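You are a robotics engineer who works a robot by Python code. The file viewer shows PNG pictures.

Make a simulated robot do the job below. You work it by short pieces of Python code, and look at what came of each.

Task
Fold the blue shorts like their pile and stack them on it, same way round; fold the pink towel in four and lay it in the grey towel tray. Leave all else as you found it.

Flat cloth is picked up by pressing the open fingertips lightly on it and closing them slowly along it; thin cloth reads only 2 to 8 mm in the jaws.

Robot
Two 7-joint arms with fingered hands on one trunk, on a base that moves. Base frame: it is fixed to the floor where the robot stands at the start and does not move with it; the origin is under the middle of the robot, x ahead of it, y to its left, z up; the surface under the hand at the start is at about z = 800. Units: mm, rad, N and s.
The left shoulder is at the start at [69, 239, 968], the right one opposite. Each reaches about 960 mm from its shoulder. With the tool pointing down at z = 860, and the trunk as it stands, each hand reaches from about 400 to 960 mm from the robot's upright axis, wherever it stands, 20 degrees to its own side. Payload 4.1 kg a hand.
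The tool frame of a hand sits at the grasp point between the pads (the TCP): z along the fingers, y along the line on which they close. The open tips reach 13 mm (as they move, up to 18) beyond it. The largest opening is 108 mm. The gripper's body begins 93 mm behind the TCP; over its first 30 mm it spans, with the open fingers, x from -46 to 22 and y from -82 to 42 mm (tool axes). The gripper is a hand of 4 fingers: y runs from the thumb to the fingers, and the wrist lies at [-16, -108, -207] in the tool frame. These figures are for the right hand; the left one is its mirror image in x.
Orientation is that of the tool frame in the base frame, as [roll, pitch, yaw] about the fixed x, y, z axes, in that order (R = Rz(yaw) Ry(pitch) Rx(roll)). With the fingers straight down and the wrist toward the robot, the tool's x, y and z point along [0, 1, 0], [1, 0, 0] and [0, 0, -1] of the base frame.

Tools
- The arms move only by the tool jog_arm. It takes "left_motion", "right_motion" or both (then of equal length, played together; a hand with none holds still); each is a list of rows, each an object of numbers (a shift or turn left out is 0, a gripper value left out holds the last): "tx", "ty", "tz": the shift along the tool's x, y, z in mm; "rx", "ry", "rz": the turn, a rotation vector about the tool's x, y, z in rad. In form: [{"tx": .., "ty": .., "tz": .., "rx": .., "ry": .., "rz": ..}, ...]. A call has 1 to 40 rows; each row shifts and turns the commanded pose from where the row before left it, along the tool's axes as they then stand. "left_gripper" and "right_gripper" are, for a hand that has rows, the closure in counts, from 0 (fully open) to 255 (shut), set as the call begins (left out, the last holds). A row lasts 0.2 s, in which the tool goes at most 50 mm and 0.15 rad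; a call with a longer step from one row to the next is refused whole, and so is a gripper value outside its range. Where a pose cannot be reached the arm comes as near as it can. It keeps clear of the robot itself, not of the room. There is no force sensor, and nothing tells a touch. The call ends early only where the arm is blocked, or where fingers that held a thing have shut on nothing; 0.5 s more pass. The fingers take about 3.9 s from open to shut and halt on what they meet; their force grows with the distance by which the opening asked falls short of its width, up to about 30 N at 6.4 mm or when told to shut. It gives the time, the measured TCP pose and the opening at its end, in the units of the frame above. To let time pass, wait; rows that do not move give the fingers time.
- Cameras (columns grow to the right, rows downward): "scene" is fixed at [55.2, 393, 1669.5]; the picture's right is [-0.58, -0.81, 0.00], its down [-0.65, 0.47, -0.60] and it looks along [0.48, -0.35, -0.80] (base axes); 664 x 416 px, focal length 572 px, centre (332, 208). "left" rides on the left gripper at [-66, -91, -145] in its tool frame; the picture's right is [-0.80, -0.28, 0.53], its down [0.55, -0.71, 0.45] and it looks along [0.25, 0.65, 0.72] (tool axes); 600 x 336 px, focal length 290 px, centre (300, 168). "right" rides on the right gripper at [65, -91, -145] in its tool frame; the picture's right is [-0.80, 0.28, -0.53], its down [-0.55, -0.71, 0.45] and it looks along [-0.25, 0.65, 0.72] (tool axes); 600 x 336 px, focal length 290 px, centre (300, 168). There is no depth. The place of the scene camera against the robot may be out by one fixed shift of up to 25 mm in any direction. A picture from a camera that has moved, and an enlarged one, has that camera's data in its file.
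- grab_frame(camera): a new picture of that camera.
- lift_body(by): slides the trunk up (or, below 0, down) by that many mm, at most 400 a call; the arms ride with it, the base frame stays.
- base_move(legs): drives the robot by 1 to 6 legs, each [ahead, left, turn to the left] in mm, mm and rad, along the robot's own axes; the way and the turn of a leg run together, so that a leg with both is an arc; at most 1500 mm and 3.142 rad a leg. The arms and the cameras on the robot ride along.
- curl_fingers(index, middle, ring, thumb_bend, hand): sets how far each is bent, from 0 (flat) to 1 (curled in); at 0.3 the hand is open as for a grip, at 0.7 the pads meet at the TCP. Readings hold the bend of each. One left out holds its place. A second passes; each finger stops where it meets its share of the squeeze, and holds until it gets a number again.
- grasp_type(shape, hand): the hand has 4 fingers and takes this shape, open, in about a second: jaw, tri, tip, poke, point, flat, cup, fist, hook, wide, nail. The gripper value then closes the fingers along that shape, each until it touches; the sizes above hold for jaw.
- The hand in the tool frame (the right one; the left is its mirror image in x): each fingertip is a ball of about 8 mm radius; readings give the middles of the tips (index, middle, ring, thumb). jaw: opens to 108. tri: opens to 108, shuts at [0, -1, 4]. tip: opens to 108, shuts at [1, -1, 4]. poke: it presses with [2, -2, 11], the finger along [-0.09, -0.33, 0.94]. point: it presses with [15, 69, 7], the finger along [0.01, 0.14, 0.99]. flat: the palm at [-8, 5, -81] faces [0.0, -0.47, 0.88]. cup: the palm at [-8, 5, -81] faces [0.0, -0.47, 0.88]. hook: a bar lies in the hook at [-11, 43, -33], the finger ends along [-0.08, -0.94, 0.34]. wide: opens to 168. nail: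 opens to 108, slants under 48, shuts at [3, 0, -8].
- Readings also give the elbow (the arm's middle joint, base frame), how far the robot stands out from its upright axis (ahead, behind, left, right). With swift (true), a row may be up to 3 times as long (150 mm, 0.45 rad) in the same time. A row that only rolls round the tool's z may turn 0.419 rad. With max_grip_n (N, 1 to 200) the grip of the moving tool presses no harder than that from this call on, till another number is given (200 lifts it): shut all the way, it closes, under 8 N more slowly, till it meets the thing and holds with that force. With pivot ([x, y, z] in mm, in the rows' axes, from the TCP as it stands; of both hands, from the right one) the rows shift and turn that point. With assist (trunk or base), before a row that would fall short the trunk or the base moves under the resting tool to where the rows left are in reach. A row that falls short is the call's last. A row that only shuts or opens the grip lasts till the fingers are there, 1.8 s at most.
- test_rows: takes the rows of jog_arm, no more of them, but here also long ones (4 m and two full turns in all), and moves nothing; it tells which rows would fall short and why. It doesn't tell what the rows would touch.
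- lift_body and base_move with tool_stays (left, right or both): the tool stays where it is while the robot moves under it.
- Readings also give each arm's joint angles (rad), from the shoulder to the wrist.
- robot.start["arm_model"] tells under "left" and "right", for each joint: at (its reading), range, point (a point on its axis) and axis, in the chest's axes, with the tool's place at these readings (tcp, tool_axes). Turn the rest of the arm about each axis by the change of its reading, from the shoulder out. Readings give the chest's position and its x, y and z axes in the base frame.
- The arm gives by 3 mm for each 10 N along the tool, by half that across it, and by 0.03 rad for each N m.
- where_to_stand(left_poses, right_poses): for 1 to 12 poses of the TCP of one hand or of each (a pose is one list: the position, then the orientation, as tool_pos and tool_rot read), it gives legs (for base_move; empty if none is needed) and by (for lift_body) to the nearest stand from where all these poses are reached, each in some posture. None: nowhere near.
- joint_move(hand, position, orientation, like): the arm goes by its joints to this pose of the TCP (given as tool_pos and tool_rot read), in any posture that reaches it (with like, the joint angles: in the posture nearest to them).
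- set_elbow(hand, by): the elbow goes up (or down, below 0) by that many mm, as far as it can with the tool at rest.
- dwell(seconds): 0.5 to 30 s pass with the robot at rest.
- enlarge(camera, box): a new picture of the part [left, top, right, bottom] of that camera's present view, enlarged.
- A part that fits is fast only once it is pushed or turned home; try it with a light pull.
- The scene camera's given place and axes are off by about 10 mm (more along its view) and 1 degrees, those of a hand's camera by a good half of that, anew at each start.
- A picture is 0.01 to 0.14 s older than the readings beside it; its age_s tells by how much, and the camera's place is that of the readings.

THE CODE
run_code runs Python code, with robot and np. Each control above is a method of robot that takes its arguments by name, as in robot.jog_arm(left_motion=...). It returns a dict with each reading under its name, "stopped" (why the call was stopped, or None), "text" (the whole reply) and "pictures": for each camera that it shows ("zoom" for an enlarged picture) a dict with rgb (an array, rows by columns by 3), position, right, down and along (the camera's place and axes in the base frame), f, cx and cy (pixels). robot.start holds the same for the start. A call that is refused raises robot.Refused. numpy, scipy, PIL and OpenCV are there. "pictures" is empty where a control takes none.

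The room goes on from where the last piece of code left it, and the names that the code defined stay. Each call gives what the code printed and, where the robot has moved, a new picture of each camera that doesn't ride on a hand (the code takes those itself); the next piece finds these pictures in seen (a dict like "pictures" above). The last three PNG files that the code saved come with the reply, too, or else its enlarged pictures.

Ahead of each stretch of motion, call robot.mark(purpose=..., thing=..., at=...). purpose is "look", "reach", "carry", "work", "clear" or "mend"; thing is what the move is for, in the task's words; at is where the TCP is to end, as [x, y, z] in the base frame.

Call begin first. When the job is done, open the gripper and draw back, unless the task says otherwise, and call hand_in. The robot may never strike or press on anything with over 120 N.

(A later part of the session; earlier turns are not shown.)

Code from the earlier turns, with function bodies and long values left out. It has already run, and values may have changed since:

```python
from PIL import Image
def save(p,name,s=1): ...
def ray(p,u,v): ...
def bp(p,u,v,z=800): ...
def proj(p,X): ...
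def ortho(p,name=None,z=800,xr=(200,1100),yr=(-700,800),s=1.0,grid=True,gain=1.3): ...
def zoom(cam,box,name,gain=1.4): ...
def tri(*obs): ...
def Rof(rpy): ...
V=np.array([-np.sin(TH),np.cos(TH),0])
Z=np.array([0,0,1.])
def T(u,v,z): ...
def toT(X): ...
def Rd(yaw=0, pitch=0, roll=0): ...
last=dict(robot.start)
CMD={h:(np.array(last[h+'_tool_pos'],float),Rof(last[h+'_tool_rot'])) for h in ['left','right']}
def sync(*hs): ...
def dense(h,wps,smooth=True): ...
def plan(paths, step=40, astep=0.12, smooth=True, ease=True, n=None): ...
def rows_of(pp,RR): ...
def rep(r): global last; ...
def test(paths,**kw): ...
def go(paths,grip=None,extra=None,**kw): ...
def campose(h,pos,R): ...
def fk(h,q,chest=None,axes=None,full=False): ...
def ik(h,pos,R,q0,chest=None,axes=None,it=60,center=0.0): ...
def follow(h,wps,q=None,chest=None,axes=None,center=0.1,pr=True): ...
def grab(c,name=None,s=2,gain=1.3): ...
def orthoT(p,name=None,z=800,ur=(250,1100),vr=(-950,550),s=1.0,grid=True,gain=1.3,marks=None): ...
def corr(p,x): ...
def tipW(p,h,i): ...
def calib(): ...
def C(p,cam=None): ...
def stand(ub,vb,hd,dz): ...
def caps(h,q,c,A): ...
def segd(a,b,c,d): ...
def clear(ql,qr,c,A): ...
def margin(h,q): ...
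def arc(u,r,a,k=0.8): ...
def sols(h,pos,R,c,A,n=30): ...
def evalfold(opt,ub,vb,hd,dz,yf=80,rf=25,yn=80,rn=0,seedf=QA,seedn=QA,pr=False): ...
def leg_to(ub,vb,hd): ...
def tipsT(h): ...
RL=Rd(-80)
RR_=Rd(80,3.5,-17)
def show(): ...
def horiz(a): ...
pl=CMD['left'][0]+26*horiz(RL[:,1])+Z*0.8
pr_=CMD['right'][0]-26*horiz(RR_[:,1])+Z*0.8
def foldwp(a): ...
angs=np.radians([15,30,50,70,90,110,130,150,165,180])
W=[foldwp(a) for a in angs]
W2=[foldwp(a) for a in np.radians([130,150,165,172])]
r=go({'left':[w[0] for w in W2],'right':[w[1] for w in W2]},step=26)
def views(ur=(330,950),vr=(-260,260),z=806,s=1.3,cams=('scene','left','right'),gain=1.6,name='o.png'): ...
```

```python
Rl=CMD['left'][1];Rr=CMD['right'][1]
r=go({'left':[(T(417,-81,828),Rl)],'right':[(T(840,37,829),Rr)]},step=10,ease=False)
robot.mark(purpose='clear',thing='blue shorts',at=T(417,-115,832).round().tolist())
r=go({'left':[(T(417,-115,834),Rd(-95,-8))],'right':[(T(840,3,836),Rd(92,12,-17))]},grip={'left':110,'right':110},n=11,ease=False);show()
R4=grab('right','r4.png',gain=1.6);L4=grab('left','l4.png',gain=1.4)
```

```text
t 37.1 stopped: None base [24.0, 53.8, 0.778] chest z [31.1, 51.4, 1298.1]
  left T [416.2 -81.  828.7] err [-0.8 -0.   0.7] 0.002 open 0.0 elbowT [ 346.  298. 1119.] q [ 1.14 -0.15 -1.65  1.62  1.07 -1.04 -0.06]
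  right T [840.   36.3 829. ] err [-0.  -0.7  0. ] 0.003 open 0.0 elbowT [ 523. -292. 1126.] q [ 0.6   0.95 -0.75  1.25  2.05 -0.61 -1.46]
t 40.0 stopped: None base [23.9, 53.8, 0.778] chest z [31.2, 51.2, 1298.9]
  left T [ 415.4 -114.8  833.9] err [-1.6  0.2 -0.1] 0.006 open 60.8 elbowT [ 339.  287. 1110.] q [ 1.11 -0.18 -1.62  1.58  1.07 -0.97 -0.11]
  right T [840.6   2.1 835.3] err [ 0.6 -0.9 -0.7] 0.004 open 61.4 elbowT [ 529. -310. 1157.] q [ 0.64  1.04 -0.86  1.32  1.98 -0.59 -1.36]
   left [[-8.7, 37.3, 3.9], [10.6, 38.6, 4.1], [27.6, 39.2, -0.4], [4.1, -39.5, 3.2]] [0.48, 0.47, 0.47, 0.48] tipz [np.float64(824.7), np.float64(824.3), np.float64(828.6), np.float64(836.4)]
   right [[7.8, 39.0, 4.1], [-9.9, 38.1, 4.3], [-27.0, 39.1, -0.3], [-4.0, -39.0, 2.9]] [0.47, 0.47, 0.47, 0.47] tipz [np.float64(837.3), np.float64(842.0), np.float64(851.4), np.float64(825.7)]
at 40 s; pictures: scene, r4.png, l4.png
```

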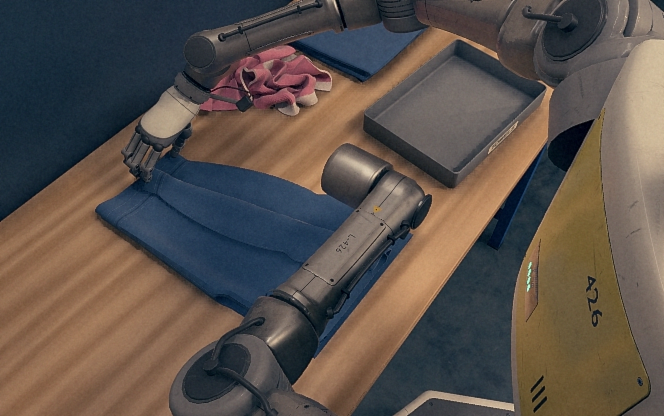

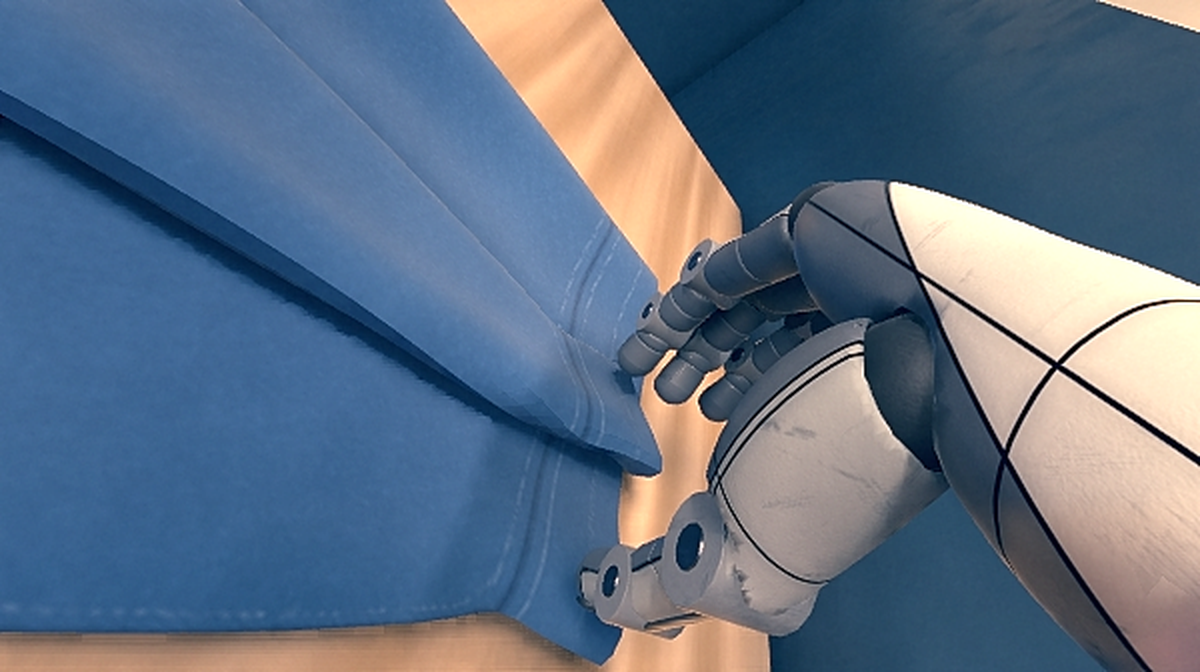

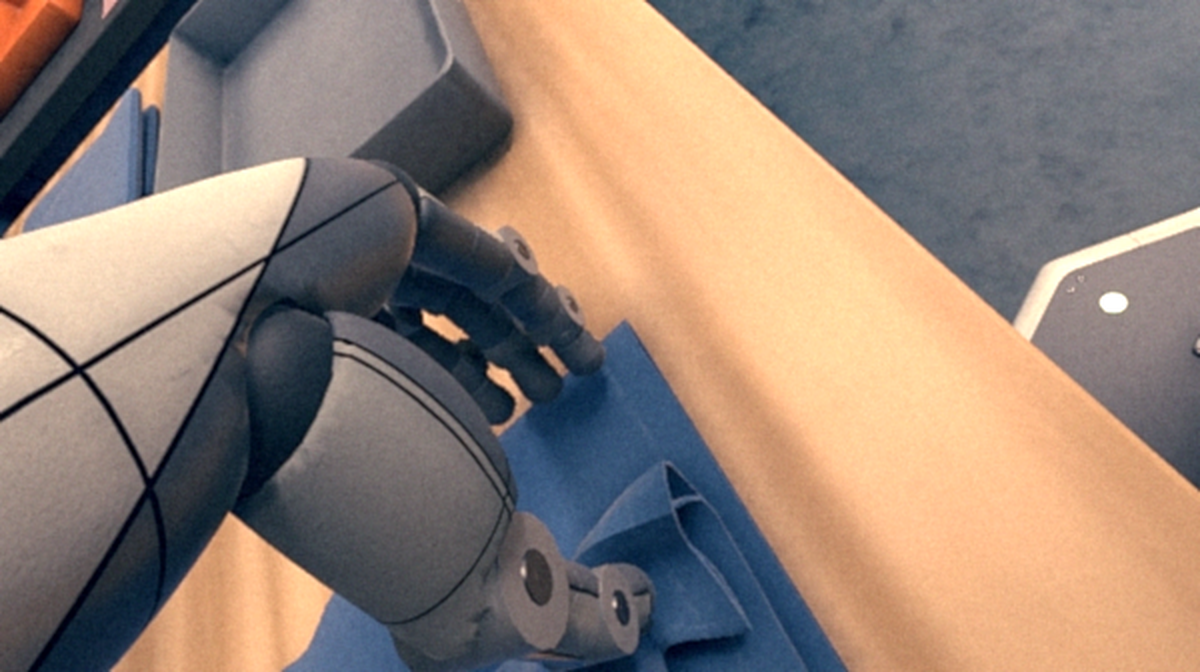

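```python
o=views(s=1.0,z=812)
a=orthoT(C(o['right']),None,z=812,ur=(700,920),vr=(-100,120),s=3,gain=1.6,marks=tipsT('right'))
b=orthoT(C(o['left']),None,z=812,ur=(330,550),vr=(-200,20),s=3,gain=1.6,marks=tipsT('left'))
Image.fromarray(np.hstack([a,b])).save('o2.png')
z1=zoom('scene',[80,130,420,343],'z1.png',1.7)
print(np.round(tipsT('right'),1),np.round(tipsT('left'),1))
```

```text
[[832.9  41.3 837.3]
 [849.9  40.  842. ]
 [865.   39.6 851.4]
 [846.7 -35.5 825.7]] [[ 403.7 -150.3  824.7]
 [ 422.8 -153.2  824.3]
 [ 439.7 -155.8  828.6]
 [ 422.8  -75.8  836.4]]
at 40 s; pictures: o.png, o2.png, z1.png
```

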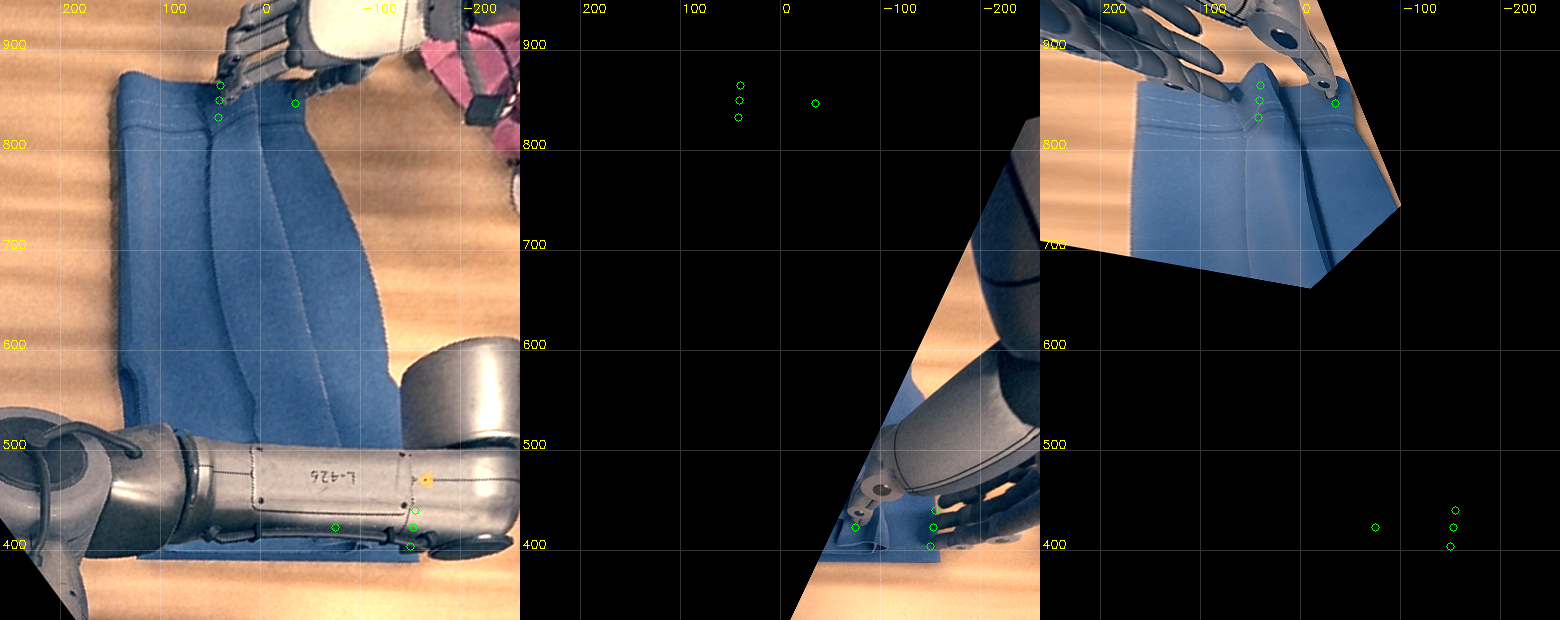

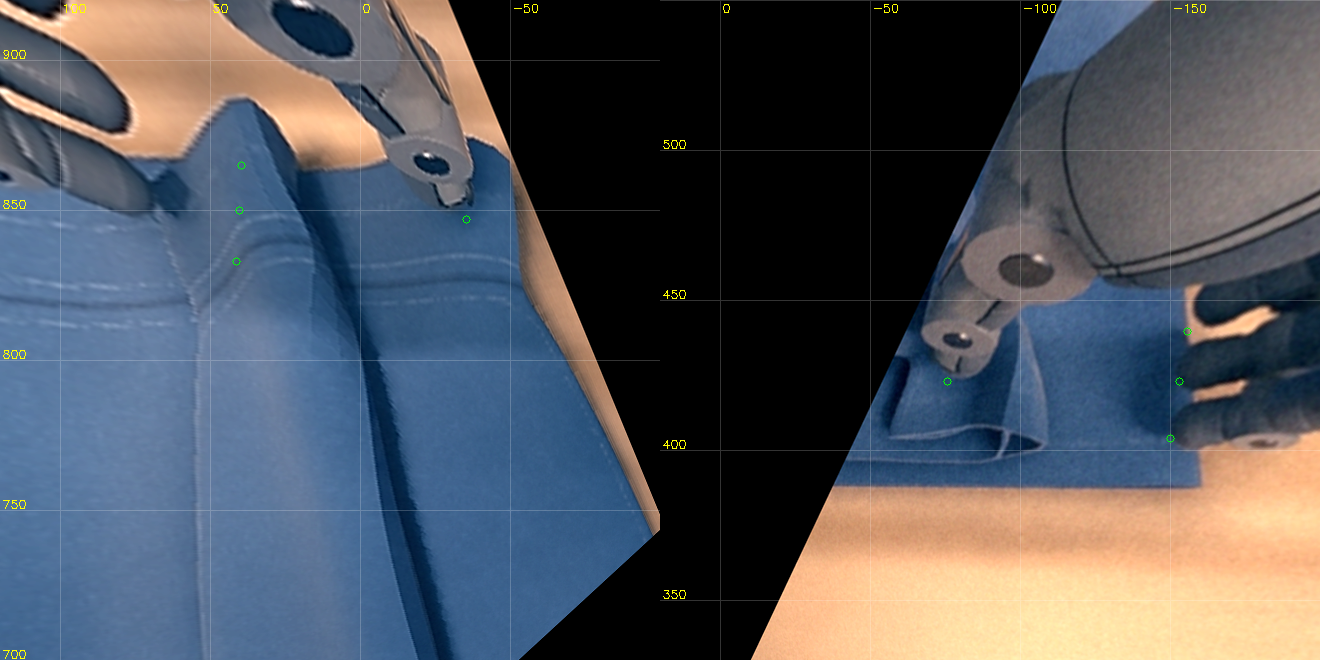

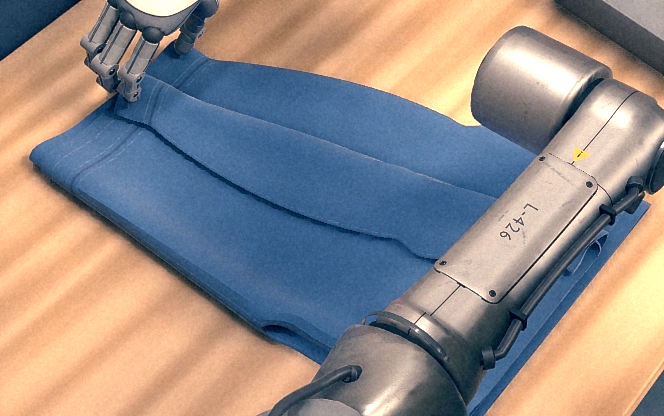

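```python
def tcp_for(h,i,tip,R): return np.asarray(tip)-R@np.array(last[h+'_fingertips'][i])
Rl=Rd(-92,14);Rr=Rd(88,-12,-3)
a_l=tcp_for('left',3,T(505,-12,817),Rl);a_r=tcp_for('right',0,T(735,42,817),Rr)
pa={'left':[(tcp_for('left',3,T(470,-35,850),Rd(-93,5)),Rd(-93,5)),(a_l+Z*18,Rl),(a_l,Rl)],
    'right':[(tcp_for('right',0,T(790,45,852),Rd(90,0,-9)),Rd(90,0,-9)),(a_r+Z*18,Rr),(a_r,Rr)]}
r=test(pa,step=20)
if 'short' not in r['text']:
    robot.mark(purpose='mend',thing='blue shorts',at=a_r.round().tolist())
    r=go(pa,step=20);show()
    R4=grab('right','r4.png',gain=1.6);L4=grab('left','l4.png',gain=1.4)
```

```text
rows 9 every row is in reach
left fingertips at the last pose, as now bent (base frame): [[492.0, 64.0, 835.0], [511.0, 68.0, 836.0], [528.0, 74.0, 840.0], [485.0, 139.0, 818.0]]
right fingertips at the last pose, as now bent (base frame): [[689.0, 260.0, 817.0], [707.0, 264.0, 818.0], [722.0, 271.0, 823.0], [721.0, 190.0, 835.0]]
t 42.3 stopped: None base [24.0, 53.8, 0.778] chest z [30.9, 52.0, 1298.9]
  left T [498.  -49.8 829.8] err [-1.6 -0.4  0.1] 0.007 open 60.8 elbowT [ 321.  373. 1097.] q [ 1.03  0.04 -1.47  1.49  1.52 -0.68 -0.7 ]
  right T [741.2   3.9 829.4] err [-0.1 -0.6 -0.1] 0.004 open 61.4 elbowT [ 554. -304. 1214.] q [ 0.85  1.13 -1.3   1.68  1.41 -0.7  -0.39]
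   left [[-8.7, 37.3, 3.9], [10.6, 38.6, 4.1], [26.3, 38.4, 0.0], [4.1, -39.5, 3.2]] [0.48, 0.47, 0.47, 0.48] tipz [np.float64(834.9), np.float64(835.0), np.float64(838.9), np.float64(817.3)]
   right [[7.8, 39.0, 4.1], [-9.9, 38.1, 4.3], [-27.0, 39.1, -0.3], [-4.0, -39.0, 2.9]] [0.47, 0.47, 0.47, 0.47] tipz [np.float64(817.0), np.float64(817.9), np.float64(823.1), np.float64(834.8)]
at 43 s; pictures: scene, r4.png, l4.png
```

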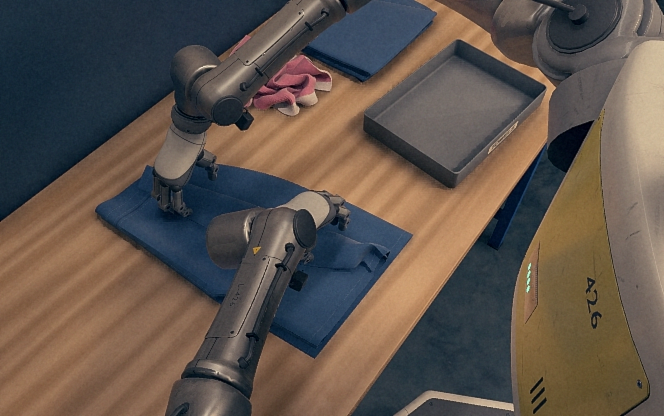

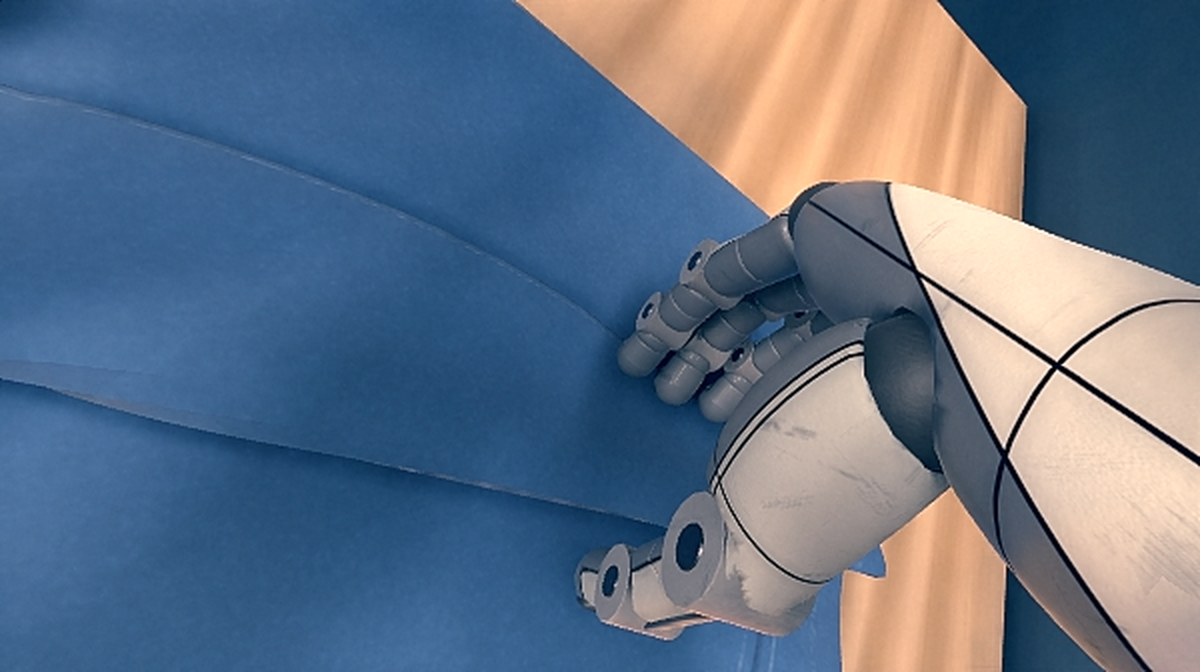

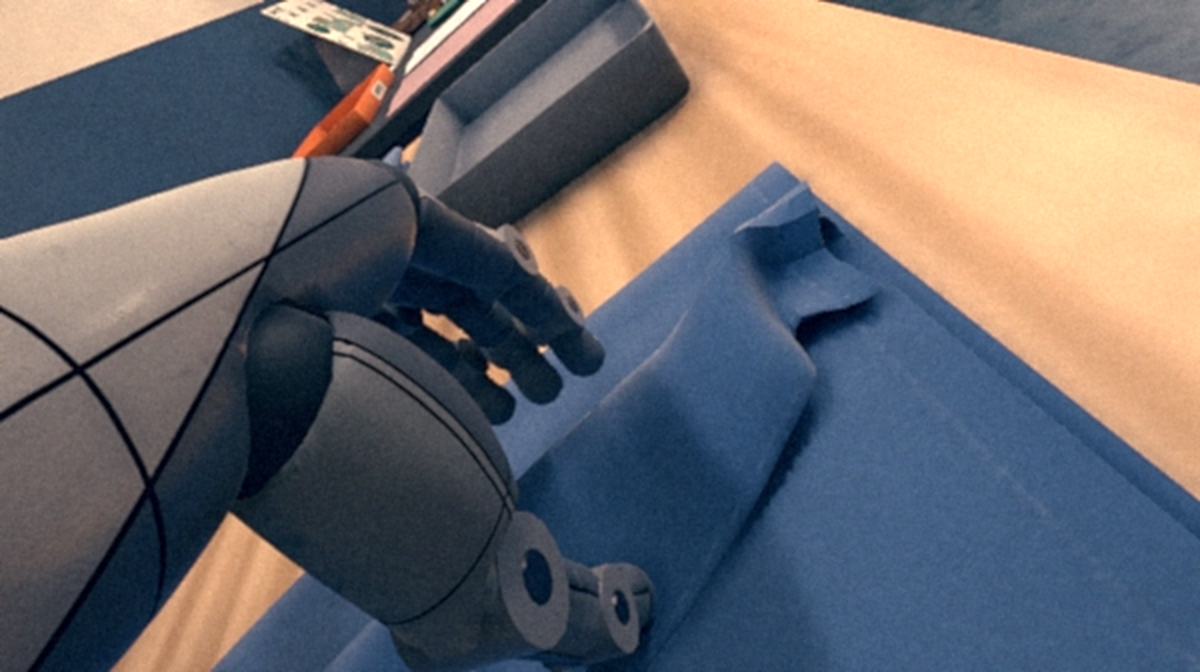

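```python
r=go({'left':[(a_l-Z*2.2,Rl),(a_l-Z*2.2-V*60,Rl)],'right':[(a_r-Z*2,Rr),(a_r-Z*2-V*60,Rr)]},step=10,smooth=False,ease=False);show()
R4=grab('right','r4.png',gain=1.6);L4=grab('left','l4.png',gain=1.4)
```

```text
t 45.1 stopped: None base [23.9, 53.8, 0.778] chest z [30.7, 51.7, 1298.4]
  left T [ 498.4 -109.6  828. ] err [-1.2 -0.2  0.5] 0.004 open 60.5 elbowT [ 338.  320. 1109.] q [ 1.09 -0.09 -1.53  1.37  1.54 -0.6  -0.65]
  right T [741.4 -56.5 827.7] err [ 0.2 -1.   0.2] 0.006 open 61.7 elbowT [ 537. -339. 1228.] q [ 0.79  1.23 -1.28  1.7   1.51 -0.67 -0.53]
   left [[-8.7, 37.3, 3.9], [10.6, 38.6, 4.1], [26.3, 38.4, 0.0], [4.4, -37.8, 3.2]] [0.48, 0.47, 0.47, 0.48] tipz [np.float64(833.2), np.float64(833.3), np.float64(837.2), np.float64(815.8)]
   right [[9.6, 38.4, 4.8], [-9.9, 38.1, 4.3], [-27.0, 39.1, -0.3], [-4.0, -39.0, 2.9]] [0.47, 0.47, 0.47, 0.47] tipz [np.float64(814.7), np.float64(816.3), np.float64(821.5), np.float64(833.0)]
at 45 s; pictures: scene, r4.png, l4.png
```

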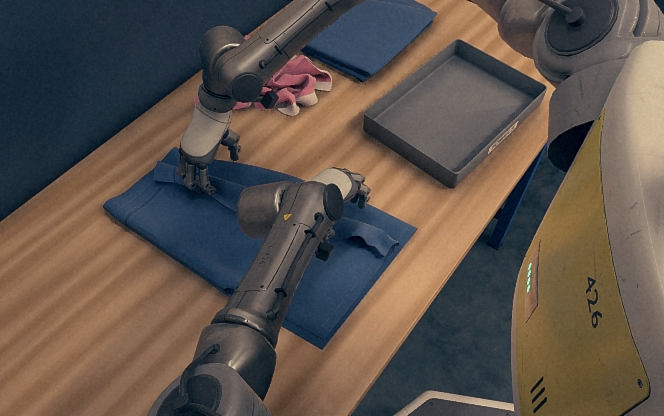

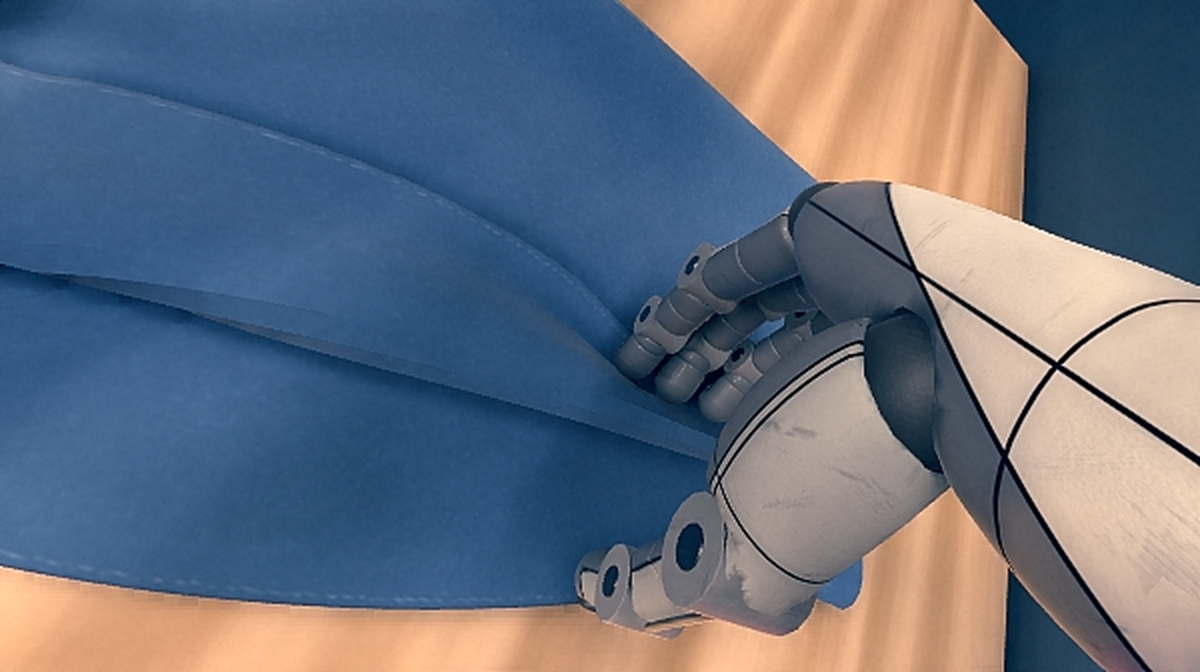

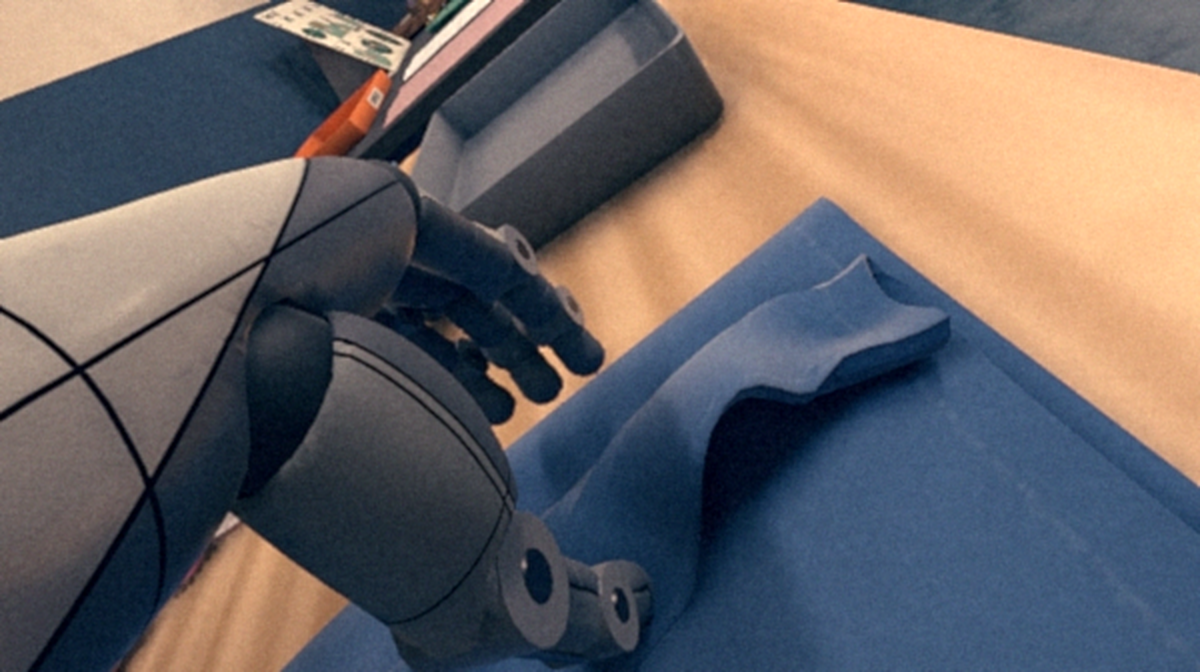

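```python
o=views(s=1.0,z=808)
z1=zoom('scene',[90,130,430,350],'z1.png',1.7)
```

```text
at 45 s; pictures: o.png, z1.png
```

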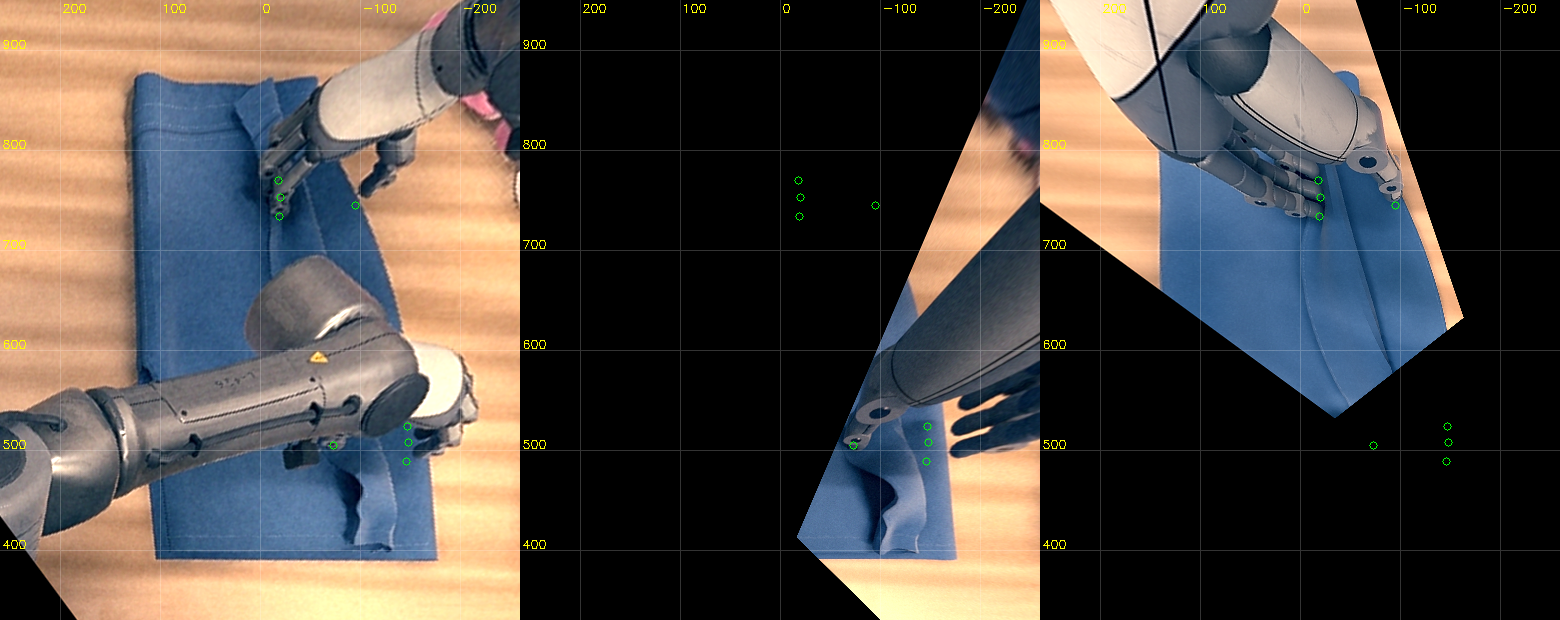

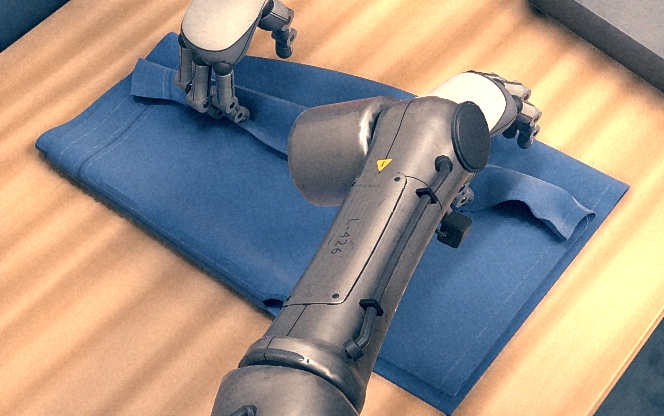

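```python
r=go({'left':[(CMD['left'][0]-V*45+Z*1.2,Rl)],'right':[(CMD['right'][0]-V*45+Z*1.0,Rr)]},step=10,smooth=False,ease=False);show()
R4=grab('right','r4.png',gain=1.6);L4=grab('left','l4.png',gain=1.4)
o=views(s=1.0,z=808)
```

```text
t 46.6 stopped: None base [24.0, 53.8, 0.778] chest z [31.2, 50.8, 1298.4]
  left T [ 498.1 -154.3  829.5] err [-1.4  0.   0.8] 0.004 open 61.1 elbowT [ 338.  277. 1108.] q [ 1.09 -0.21 -1.53  1.26  1.53 -0.6  -0.64]
  right T [ 741.5 -101.3  827.5] err [ 0.2 -0.8 -1. ] 0.006 open 61.4 elbowT [ 524. -361. 1238.] q [ 0.75  1.3  -1.25  1.7   1.59 -0.65 -0.65]
   left [[-8.7, 37.3, 3.9], [10.6, 38.6, 4.1], [26.3, 38.4, 0.0], [4.2, -38.1, 2.9]] [0.48, 0.47, 0.47, 0.48] tipz [np.float64(834.7), np.float64(834.8), np.float64(838.7), np.float64(817.5)]
   right [[8.7, 37.6, 3.9], [-9.9, 38.1, 4.3], [-27.0, 39.1, -0.3], [-4.0, -39.0, 2.9]] [0.47, 0.47, 0.47, 0.47] tipz [np.float64(815.6), np.float64(816.1), np.float64(821.3), np.float64(832.8)]
at 47 s; pictures: scene, r4.png, l4.png, o.png
```

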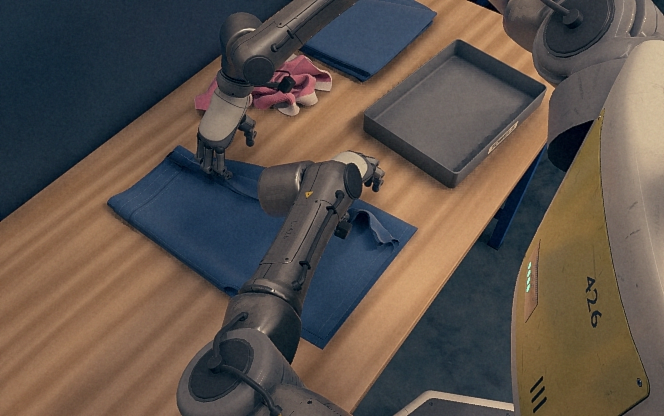

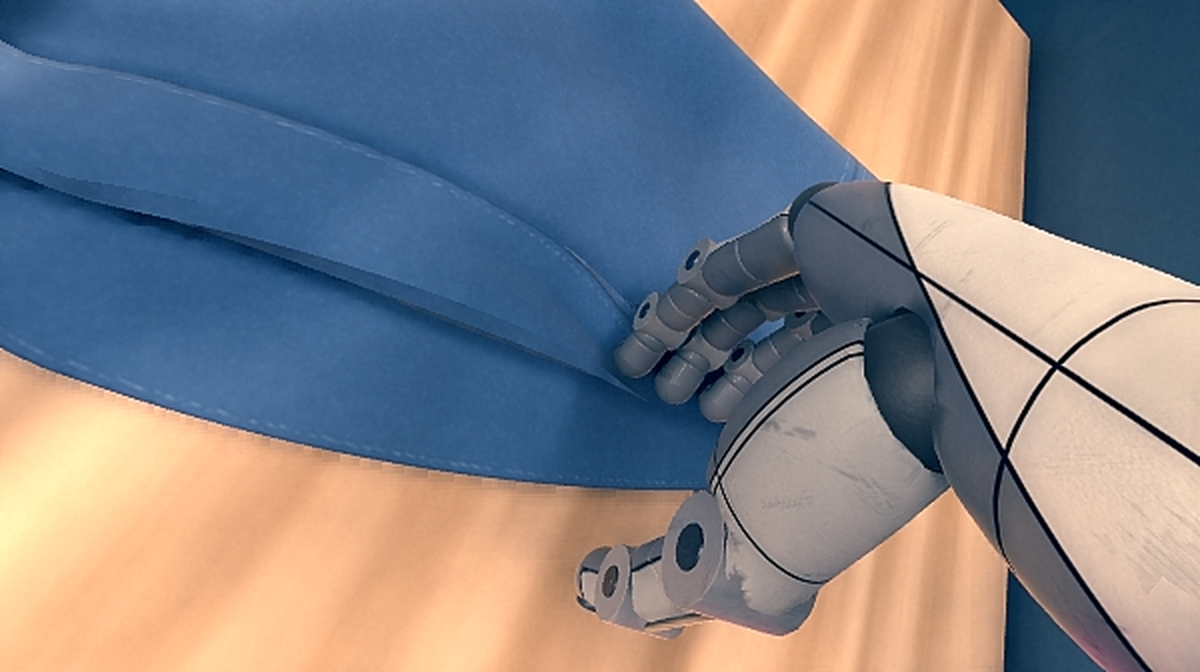

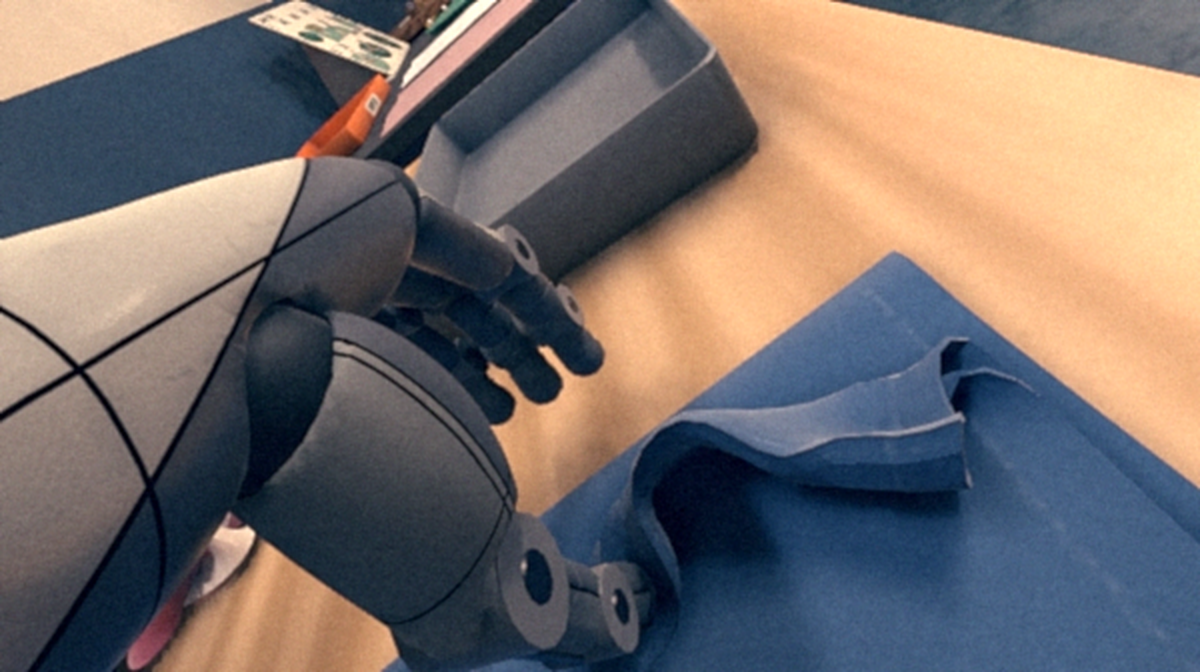

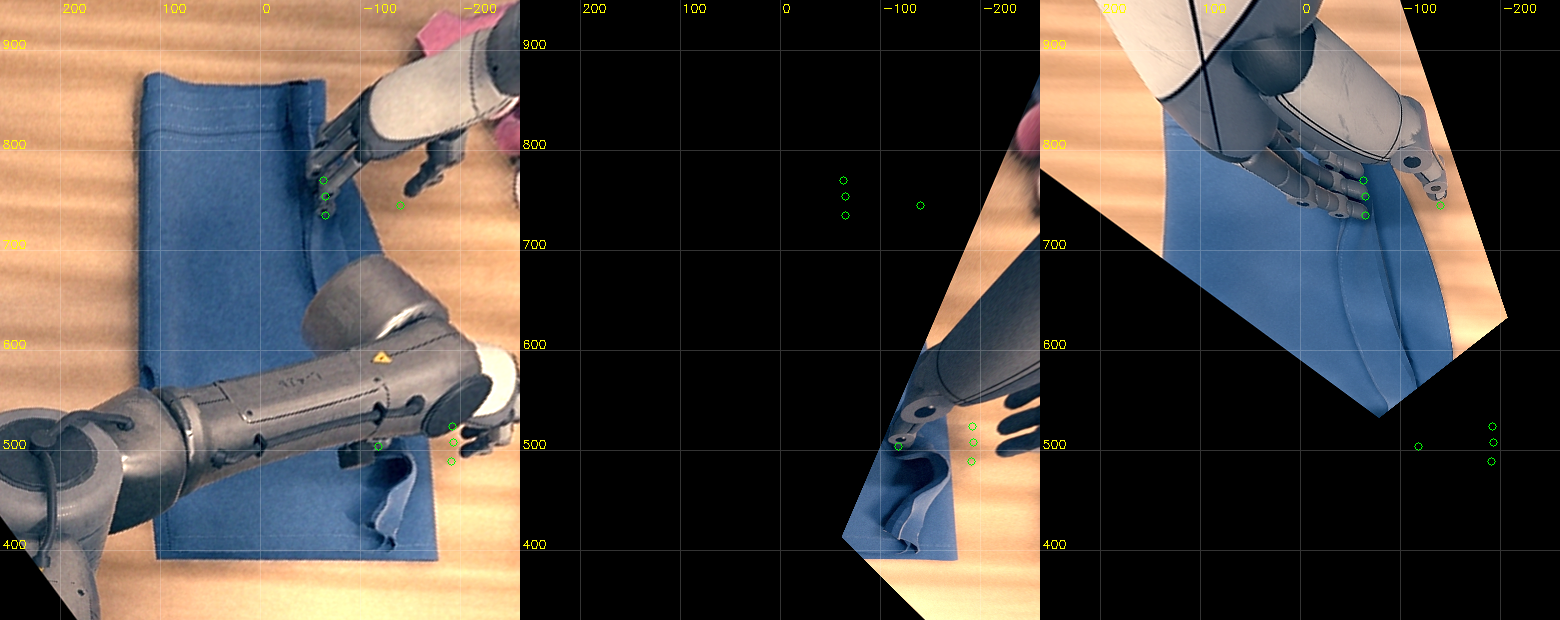

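```python
r=go({'left':[(CMD['left'][0]-V*35-Z*1,Rl),(CMD['left'][0]-V*65+Z*6,Rl)],'right':[(CMD['right'][0]-V*30-Z*0.5,Rr),(CMD['right'][0]-V*60+Z*6,Rr)]},step=10,smooth=False,ease=False);show()
R4=grab('right','r4.png',gain=1.6);L4=grab('left','l4.png',gain=1.4)
o=views(s=1.0,z=808)
```

```text
t 48.3 stopped: None base [23.9, 53.8, 0.778] chest z [31.2, 50.9, 1298.4]
  left T [ 498.8 -176.2  828.4] err [-0.8 43.1 -6.3] 0.004 open 60.5 elbowT [ 336.  254. 1108.] q [ 1.09 -0.27 -1.52  1.19  1.53 -0.6  -0.66]
  right T [ 741.6 -125.7  827.5] err [ 0.3 34.7 -7. ] 0.004 open 61.1 elbowT [ 517. -372. 1243.] q [ 0.72  1.33 -1.24  1.69  1.65 -0.65 -0.72]
   left [[-8.7, 37.3, 3.9], [10.6, 38.6, 4.1], [26.3, 38.4, 0.0], [4.2, -37.7, 2.7]] [0.48, 0.47, 0.47, 0.48] tipz [np.float64(833.6), np.float64(833.7), np.float64(837.6), np.float64(816.7)]
   right [[8.6, 37.9, 3.5], [-9.9, 38.1, 4.3], [-27.0, 39.1, -0.3], [-4.0, -39.0, 2.9]] [0.48, 0.47, 0.47, 0.47] tipz [np.float64(815.9), np.float64(816.0), np.float64(821.2), np.float64(832.9)]
at 49 s; pictures: scene, r4.png, l4.png, o.png
```

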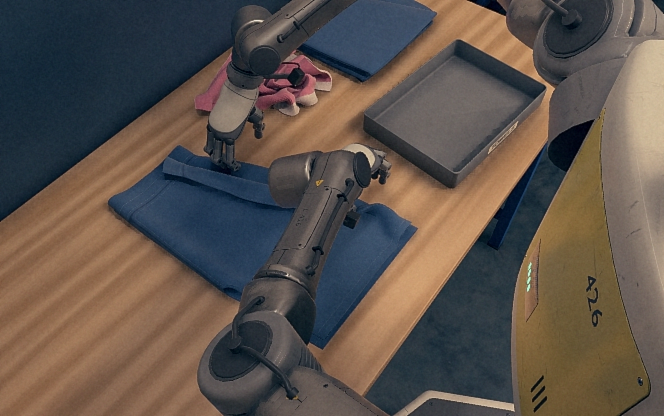

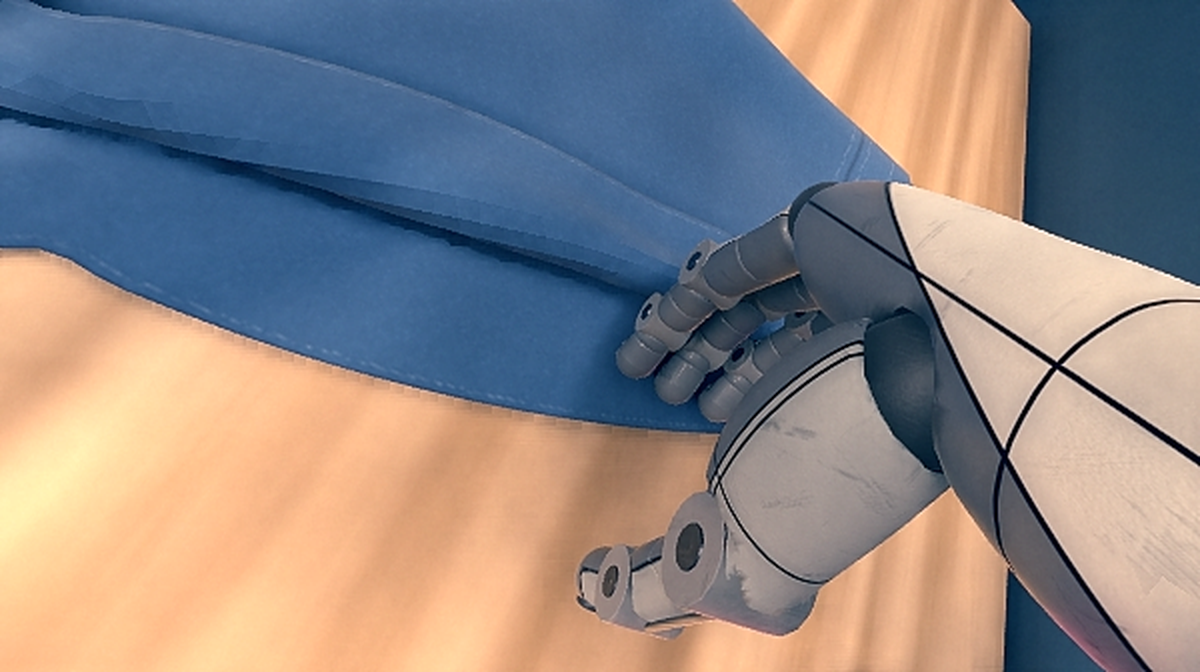

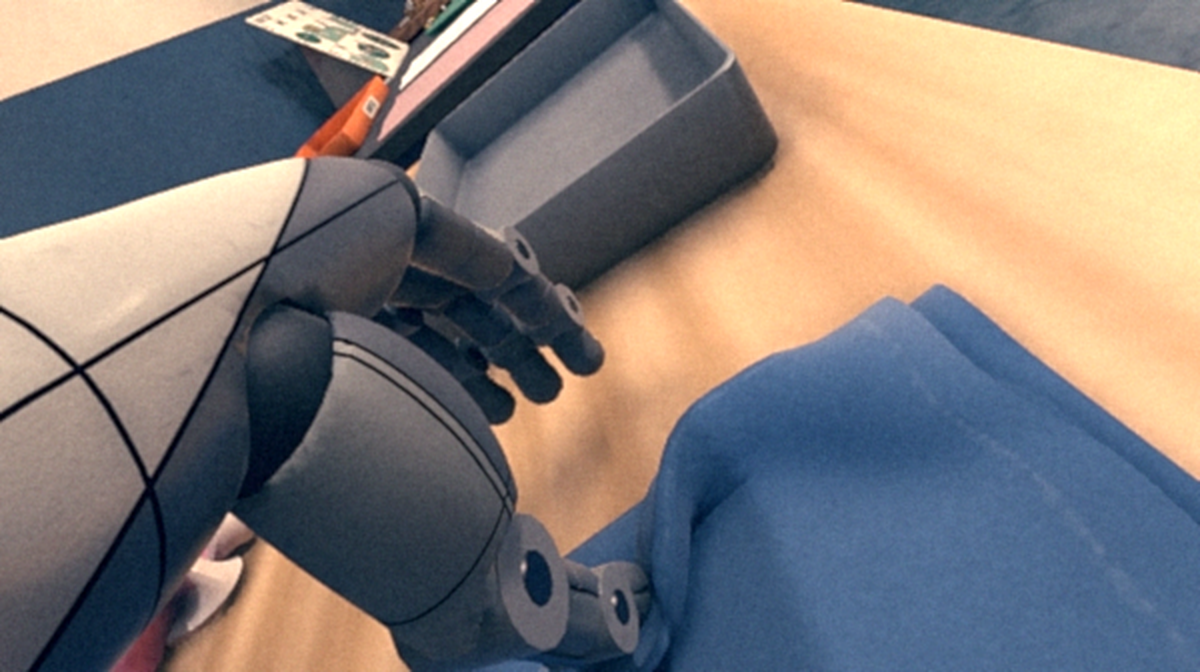

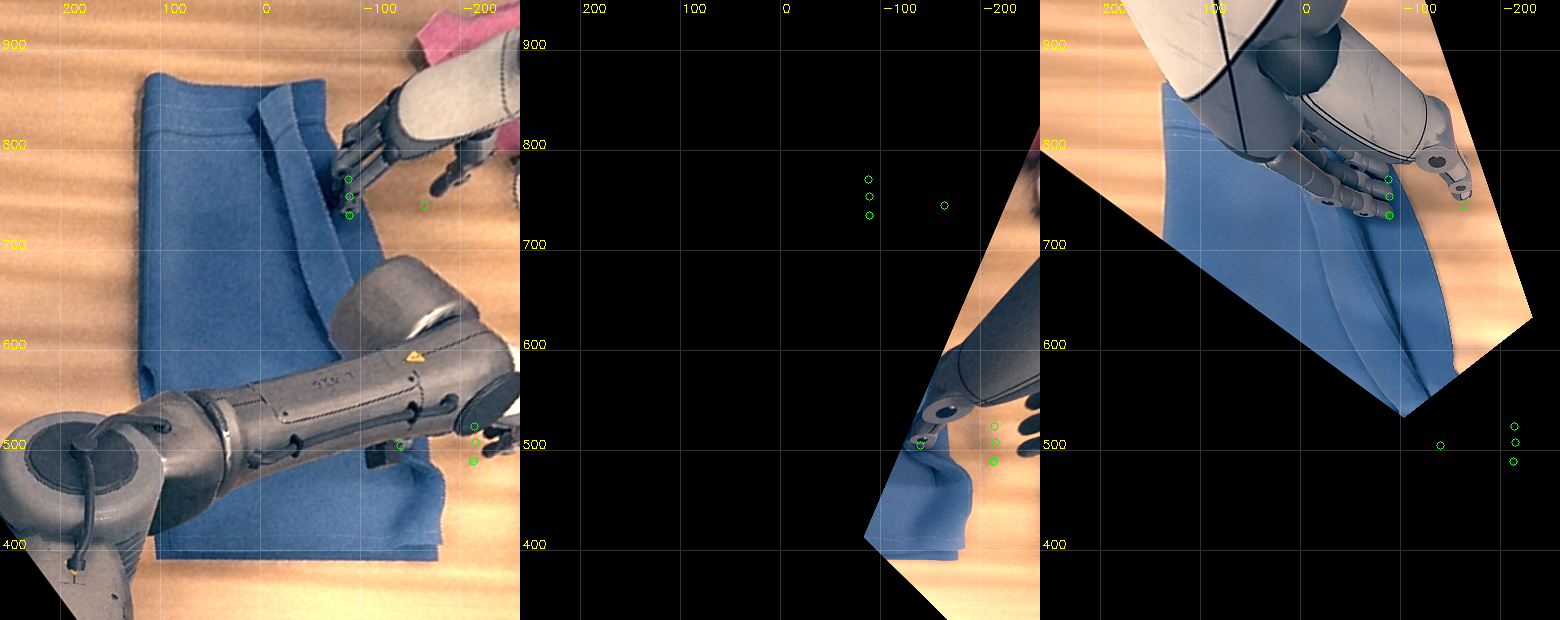

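```python
print(r['text'][:600])
def go(paths,grip=None,extra=None,**kw):
    o=plan(paths,**kw)
    rows={h:rows_of(*o[h]) for h in o}
    N=len(next(iter(rows.values())))
    for i in range(0,N,40):
        a={h+'_motion':rows[h][i:i+40] for h in o}
        if grip and i==0:
            for h,g in grip.items(): a[h+'_gripper']=g
        if extra: a.update(extra)
        r=robot.jog_arm(**a)
        j=min(i+40,N)
        for h in o: CMD[h]=(o[h][0][j],o[h][1][j])
        rep(r)
        bad=any(np.linalg.norm(np.array(last[h+'_tool_pos'])-CMD[h][0])>9 for h in o)
        if r['stopped'] or bad or 'short' in r['text']:
            print('!!',r['text'][:500]); sync(*o); r['bad']=True; break
    return r
sync()
rr=robot.test_rows(left_motion=[{'tx':0}],right_motion=[{'tx':0}]);print(rr['text'])
print([tipW({'st':last},'left',i).round() for i in range(4)],[tipW({'st':last},'right',i).round() for i in range(4)])
```

```text
time: 48.3
left_tool_pos: [528.7, -18.1, 828.4]
left_tool_rot: [2.899, 0.002, 0.267]
left_opening: 60.5
left_shape: jaw
left_bend: [0.48, 0.47, 0.47, 0.48]
left_fingertips: [[-8.7, 37.3, 3.9], [10.6, 38.6, 4.1], [26.3, 38.4, 0.0], [4.2, -37.7, 2.7]]
left_joint angles: [1.091, -0.269, -1.522, 1.194, 1.534, -0.604, -0.66]
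left_elbow: [244.0, 343.0, 1108.0]
left hand out of reach, approached as far as the arm can: row 3 (row 3: the arm would meet the robot's body; short by 6.0 mm and 0.0 rad)
right_tool_pos: [745.1, 103.1, 827.5]
right_tool_rot: [-2.935, 0.053, -2.863]
right_opening: 61.1
right_s
every row is in reach
left fingertips at the last pose, as now bent (base frame): [[530.0, -58.0, 834.0], [548.0, -54.0, 834.0], [565.0, -48.0, 838.0], [523.0, 17.0, 817.0]]
right fingertips at the last pose, as now bent (base frame): [[728.0, 136.0, 815.0], [745.0, 141.0, 816.0], [761.0, 148.0, 821.0], [759.0, 67.0, 833.0]]
[array([530., -56., 834.]), array([549., -52., 834.]), array([564., -47., 838.]), array([523.,  18., 817.])] [array([727., 136., 816.]), array([745., 141., 816.]), array([761., 147., 821.]), array([759.,  67., 833.])]
at 49 s; pictures: scene
```

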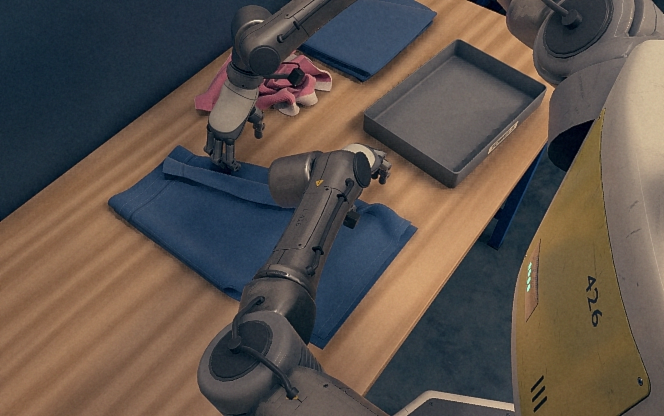

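```python
pa={'left':[(T(499,-176,865),Rl),(T(520,-60,905),Rd(-70,5)),(T(560,260,900),Rd(-15))],
    'right':[(T(741,-130,850),Rr),(T(700,-150,885),Rd(70,-5)),(T(560,-170,900),Rd(20,0))]}
r=test(pa)
robot.mark(purpose='clear',thing='blue shorts',at=T(560,260,900).round().tolist())
r=go(pa)
R4=grab('right','r4.png',gain=1.6)
o=views(s=1.0,z=806)
z1=zoom('scene',[90,130,430,350],'z1.png',1.7)
```

```text
rows 14 every row is in reach
left fingertips at the last pose, as now bent (base frame): [[492.0, 408.0, 896.0], [493.0, 427.0, 896.0], [492.0, 444.0, 900.0], [416.0, 418.0, 897.0]]
right fingertips at the last pose, as now bent (base frame): [[611.0, 36.0, 896.0], [622.0, 22.0, 897.0], [633.0, 9.0, 901.0], [557.0, -20.0, 898.0]]
t 52.3 stopped: None base [23.9, 53.8, 0.778] chest z [29.4, 51.6, 1298.7]
  left T [558.  259.9 899.5] err [-2.  -0.1 -0.5] 0.003 open 60.5 elbowT [ 213.  545. 1102.] q [ 0.88  0.56 -1.3   1.94  0.48 -1.1   0.9 ]
  right T [ 560.8 -169.6  900.7] err [0.8 0.4 0.7] 0.006 open 61.1 elbowT [ 352. -497. 1273.] q [-0.38  1.54 -0.59  2.38 -0.03 -0.82  1.59]
at 52 s; pictures: scene, r4.png, o.png, z1.png
```

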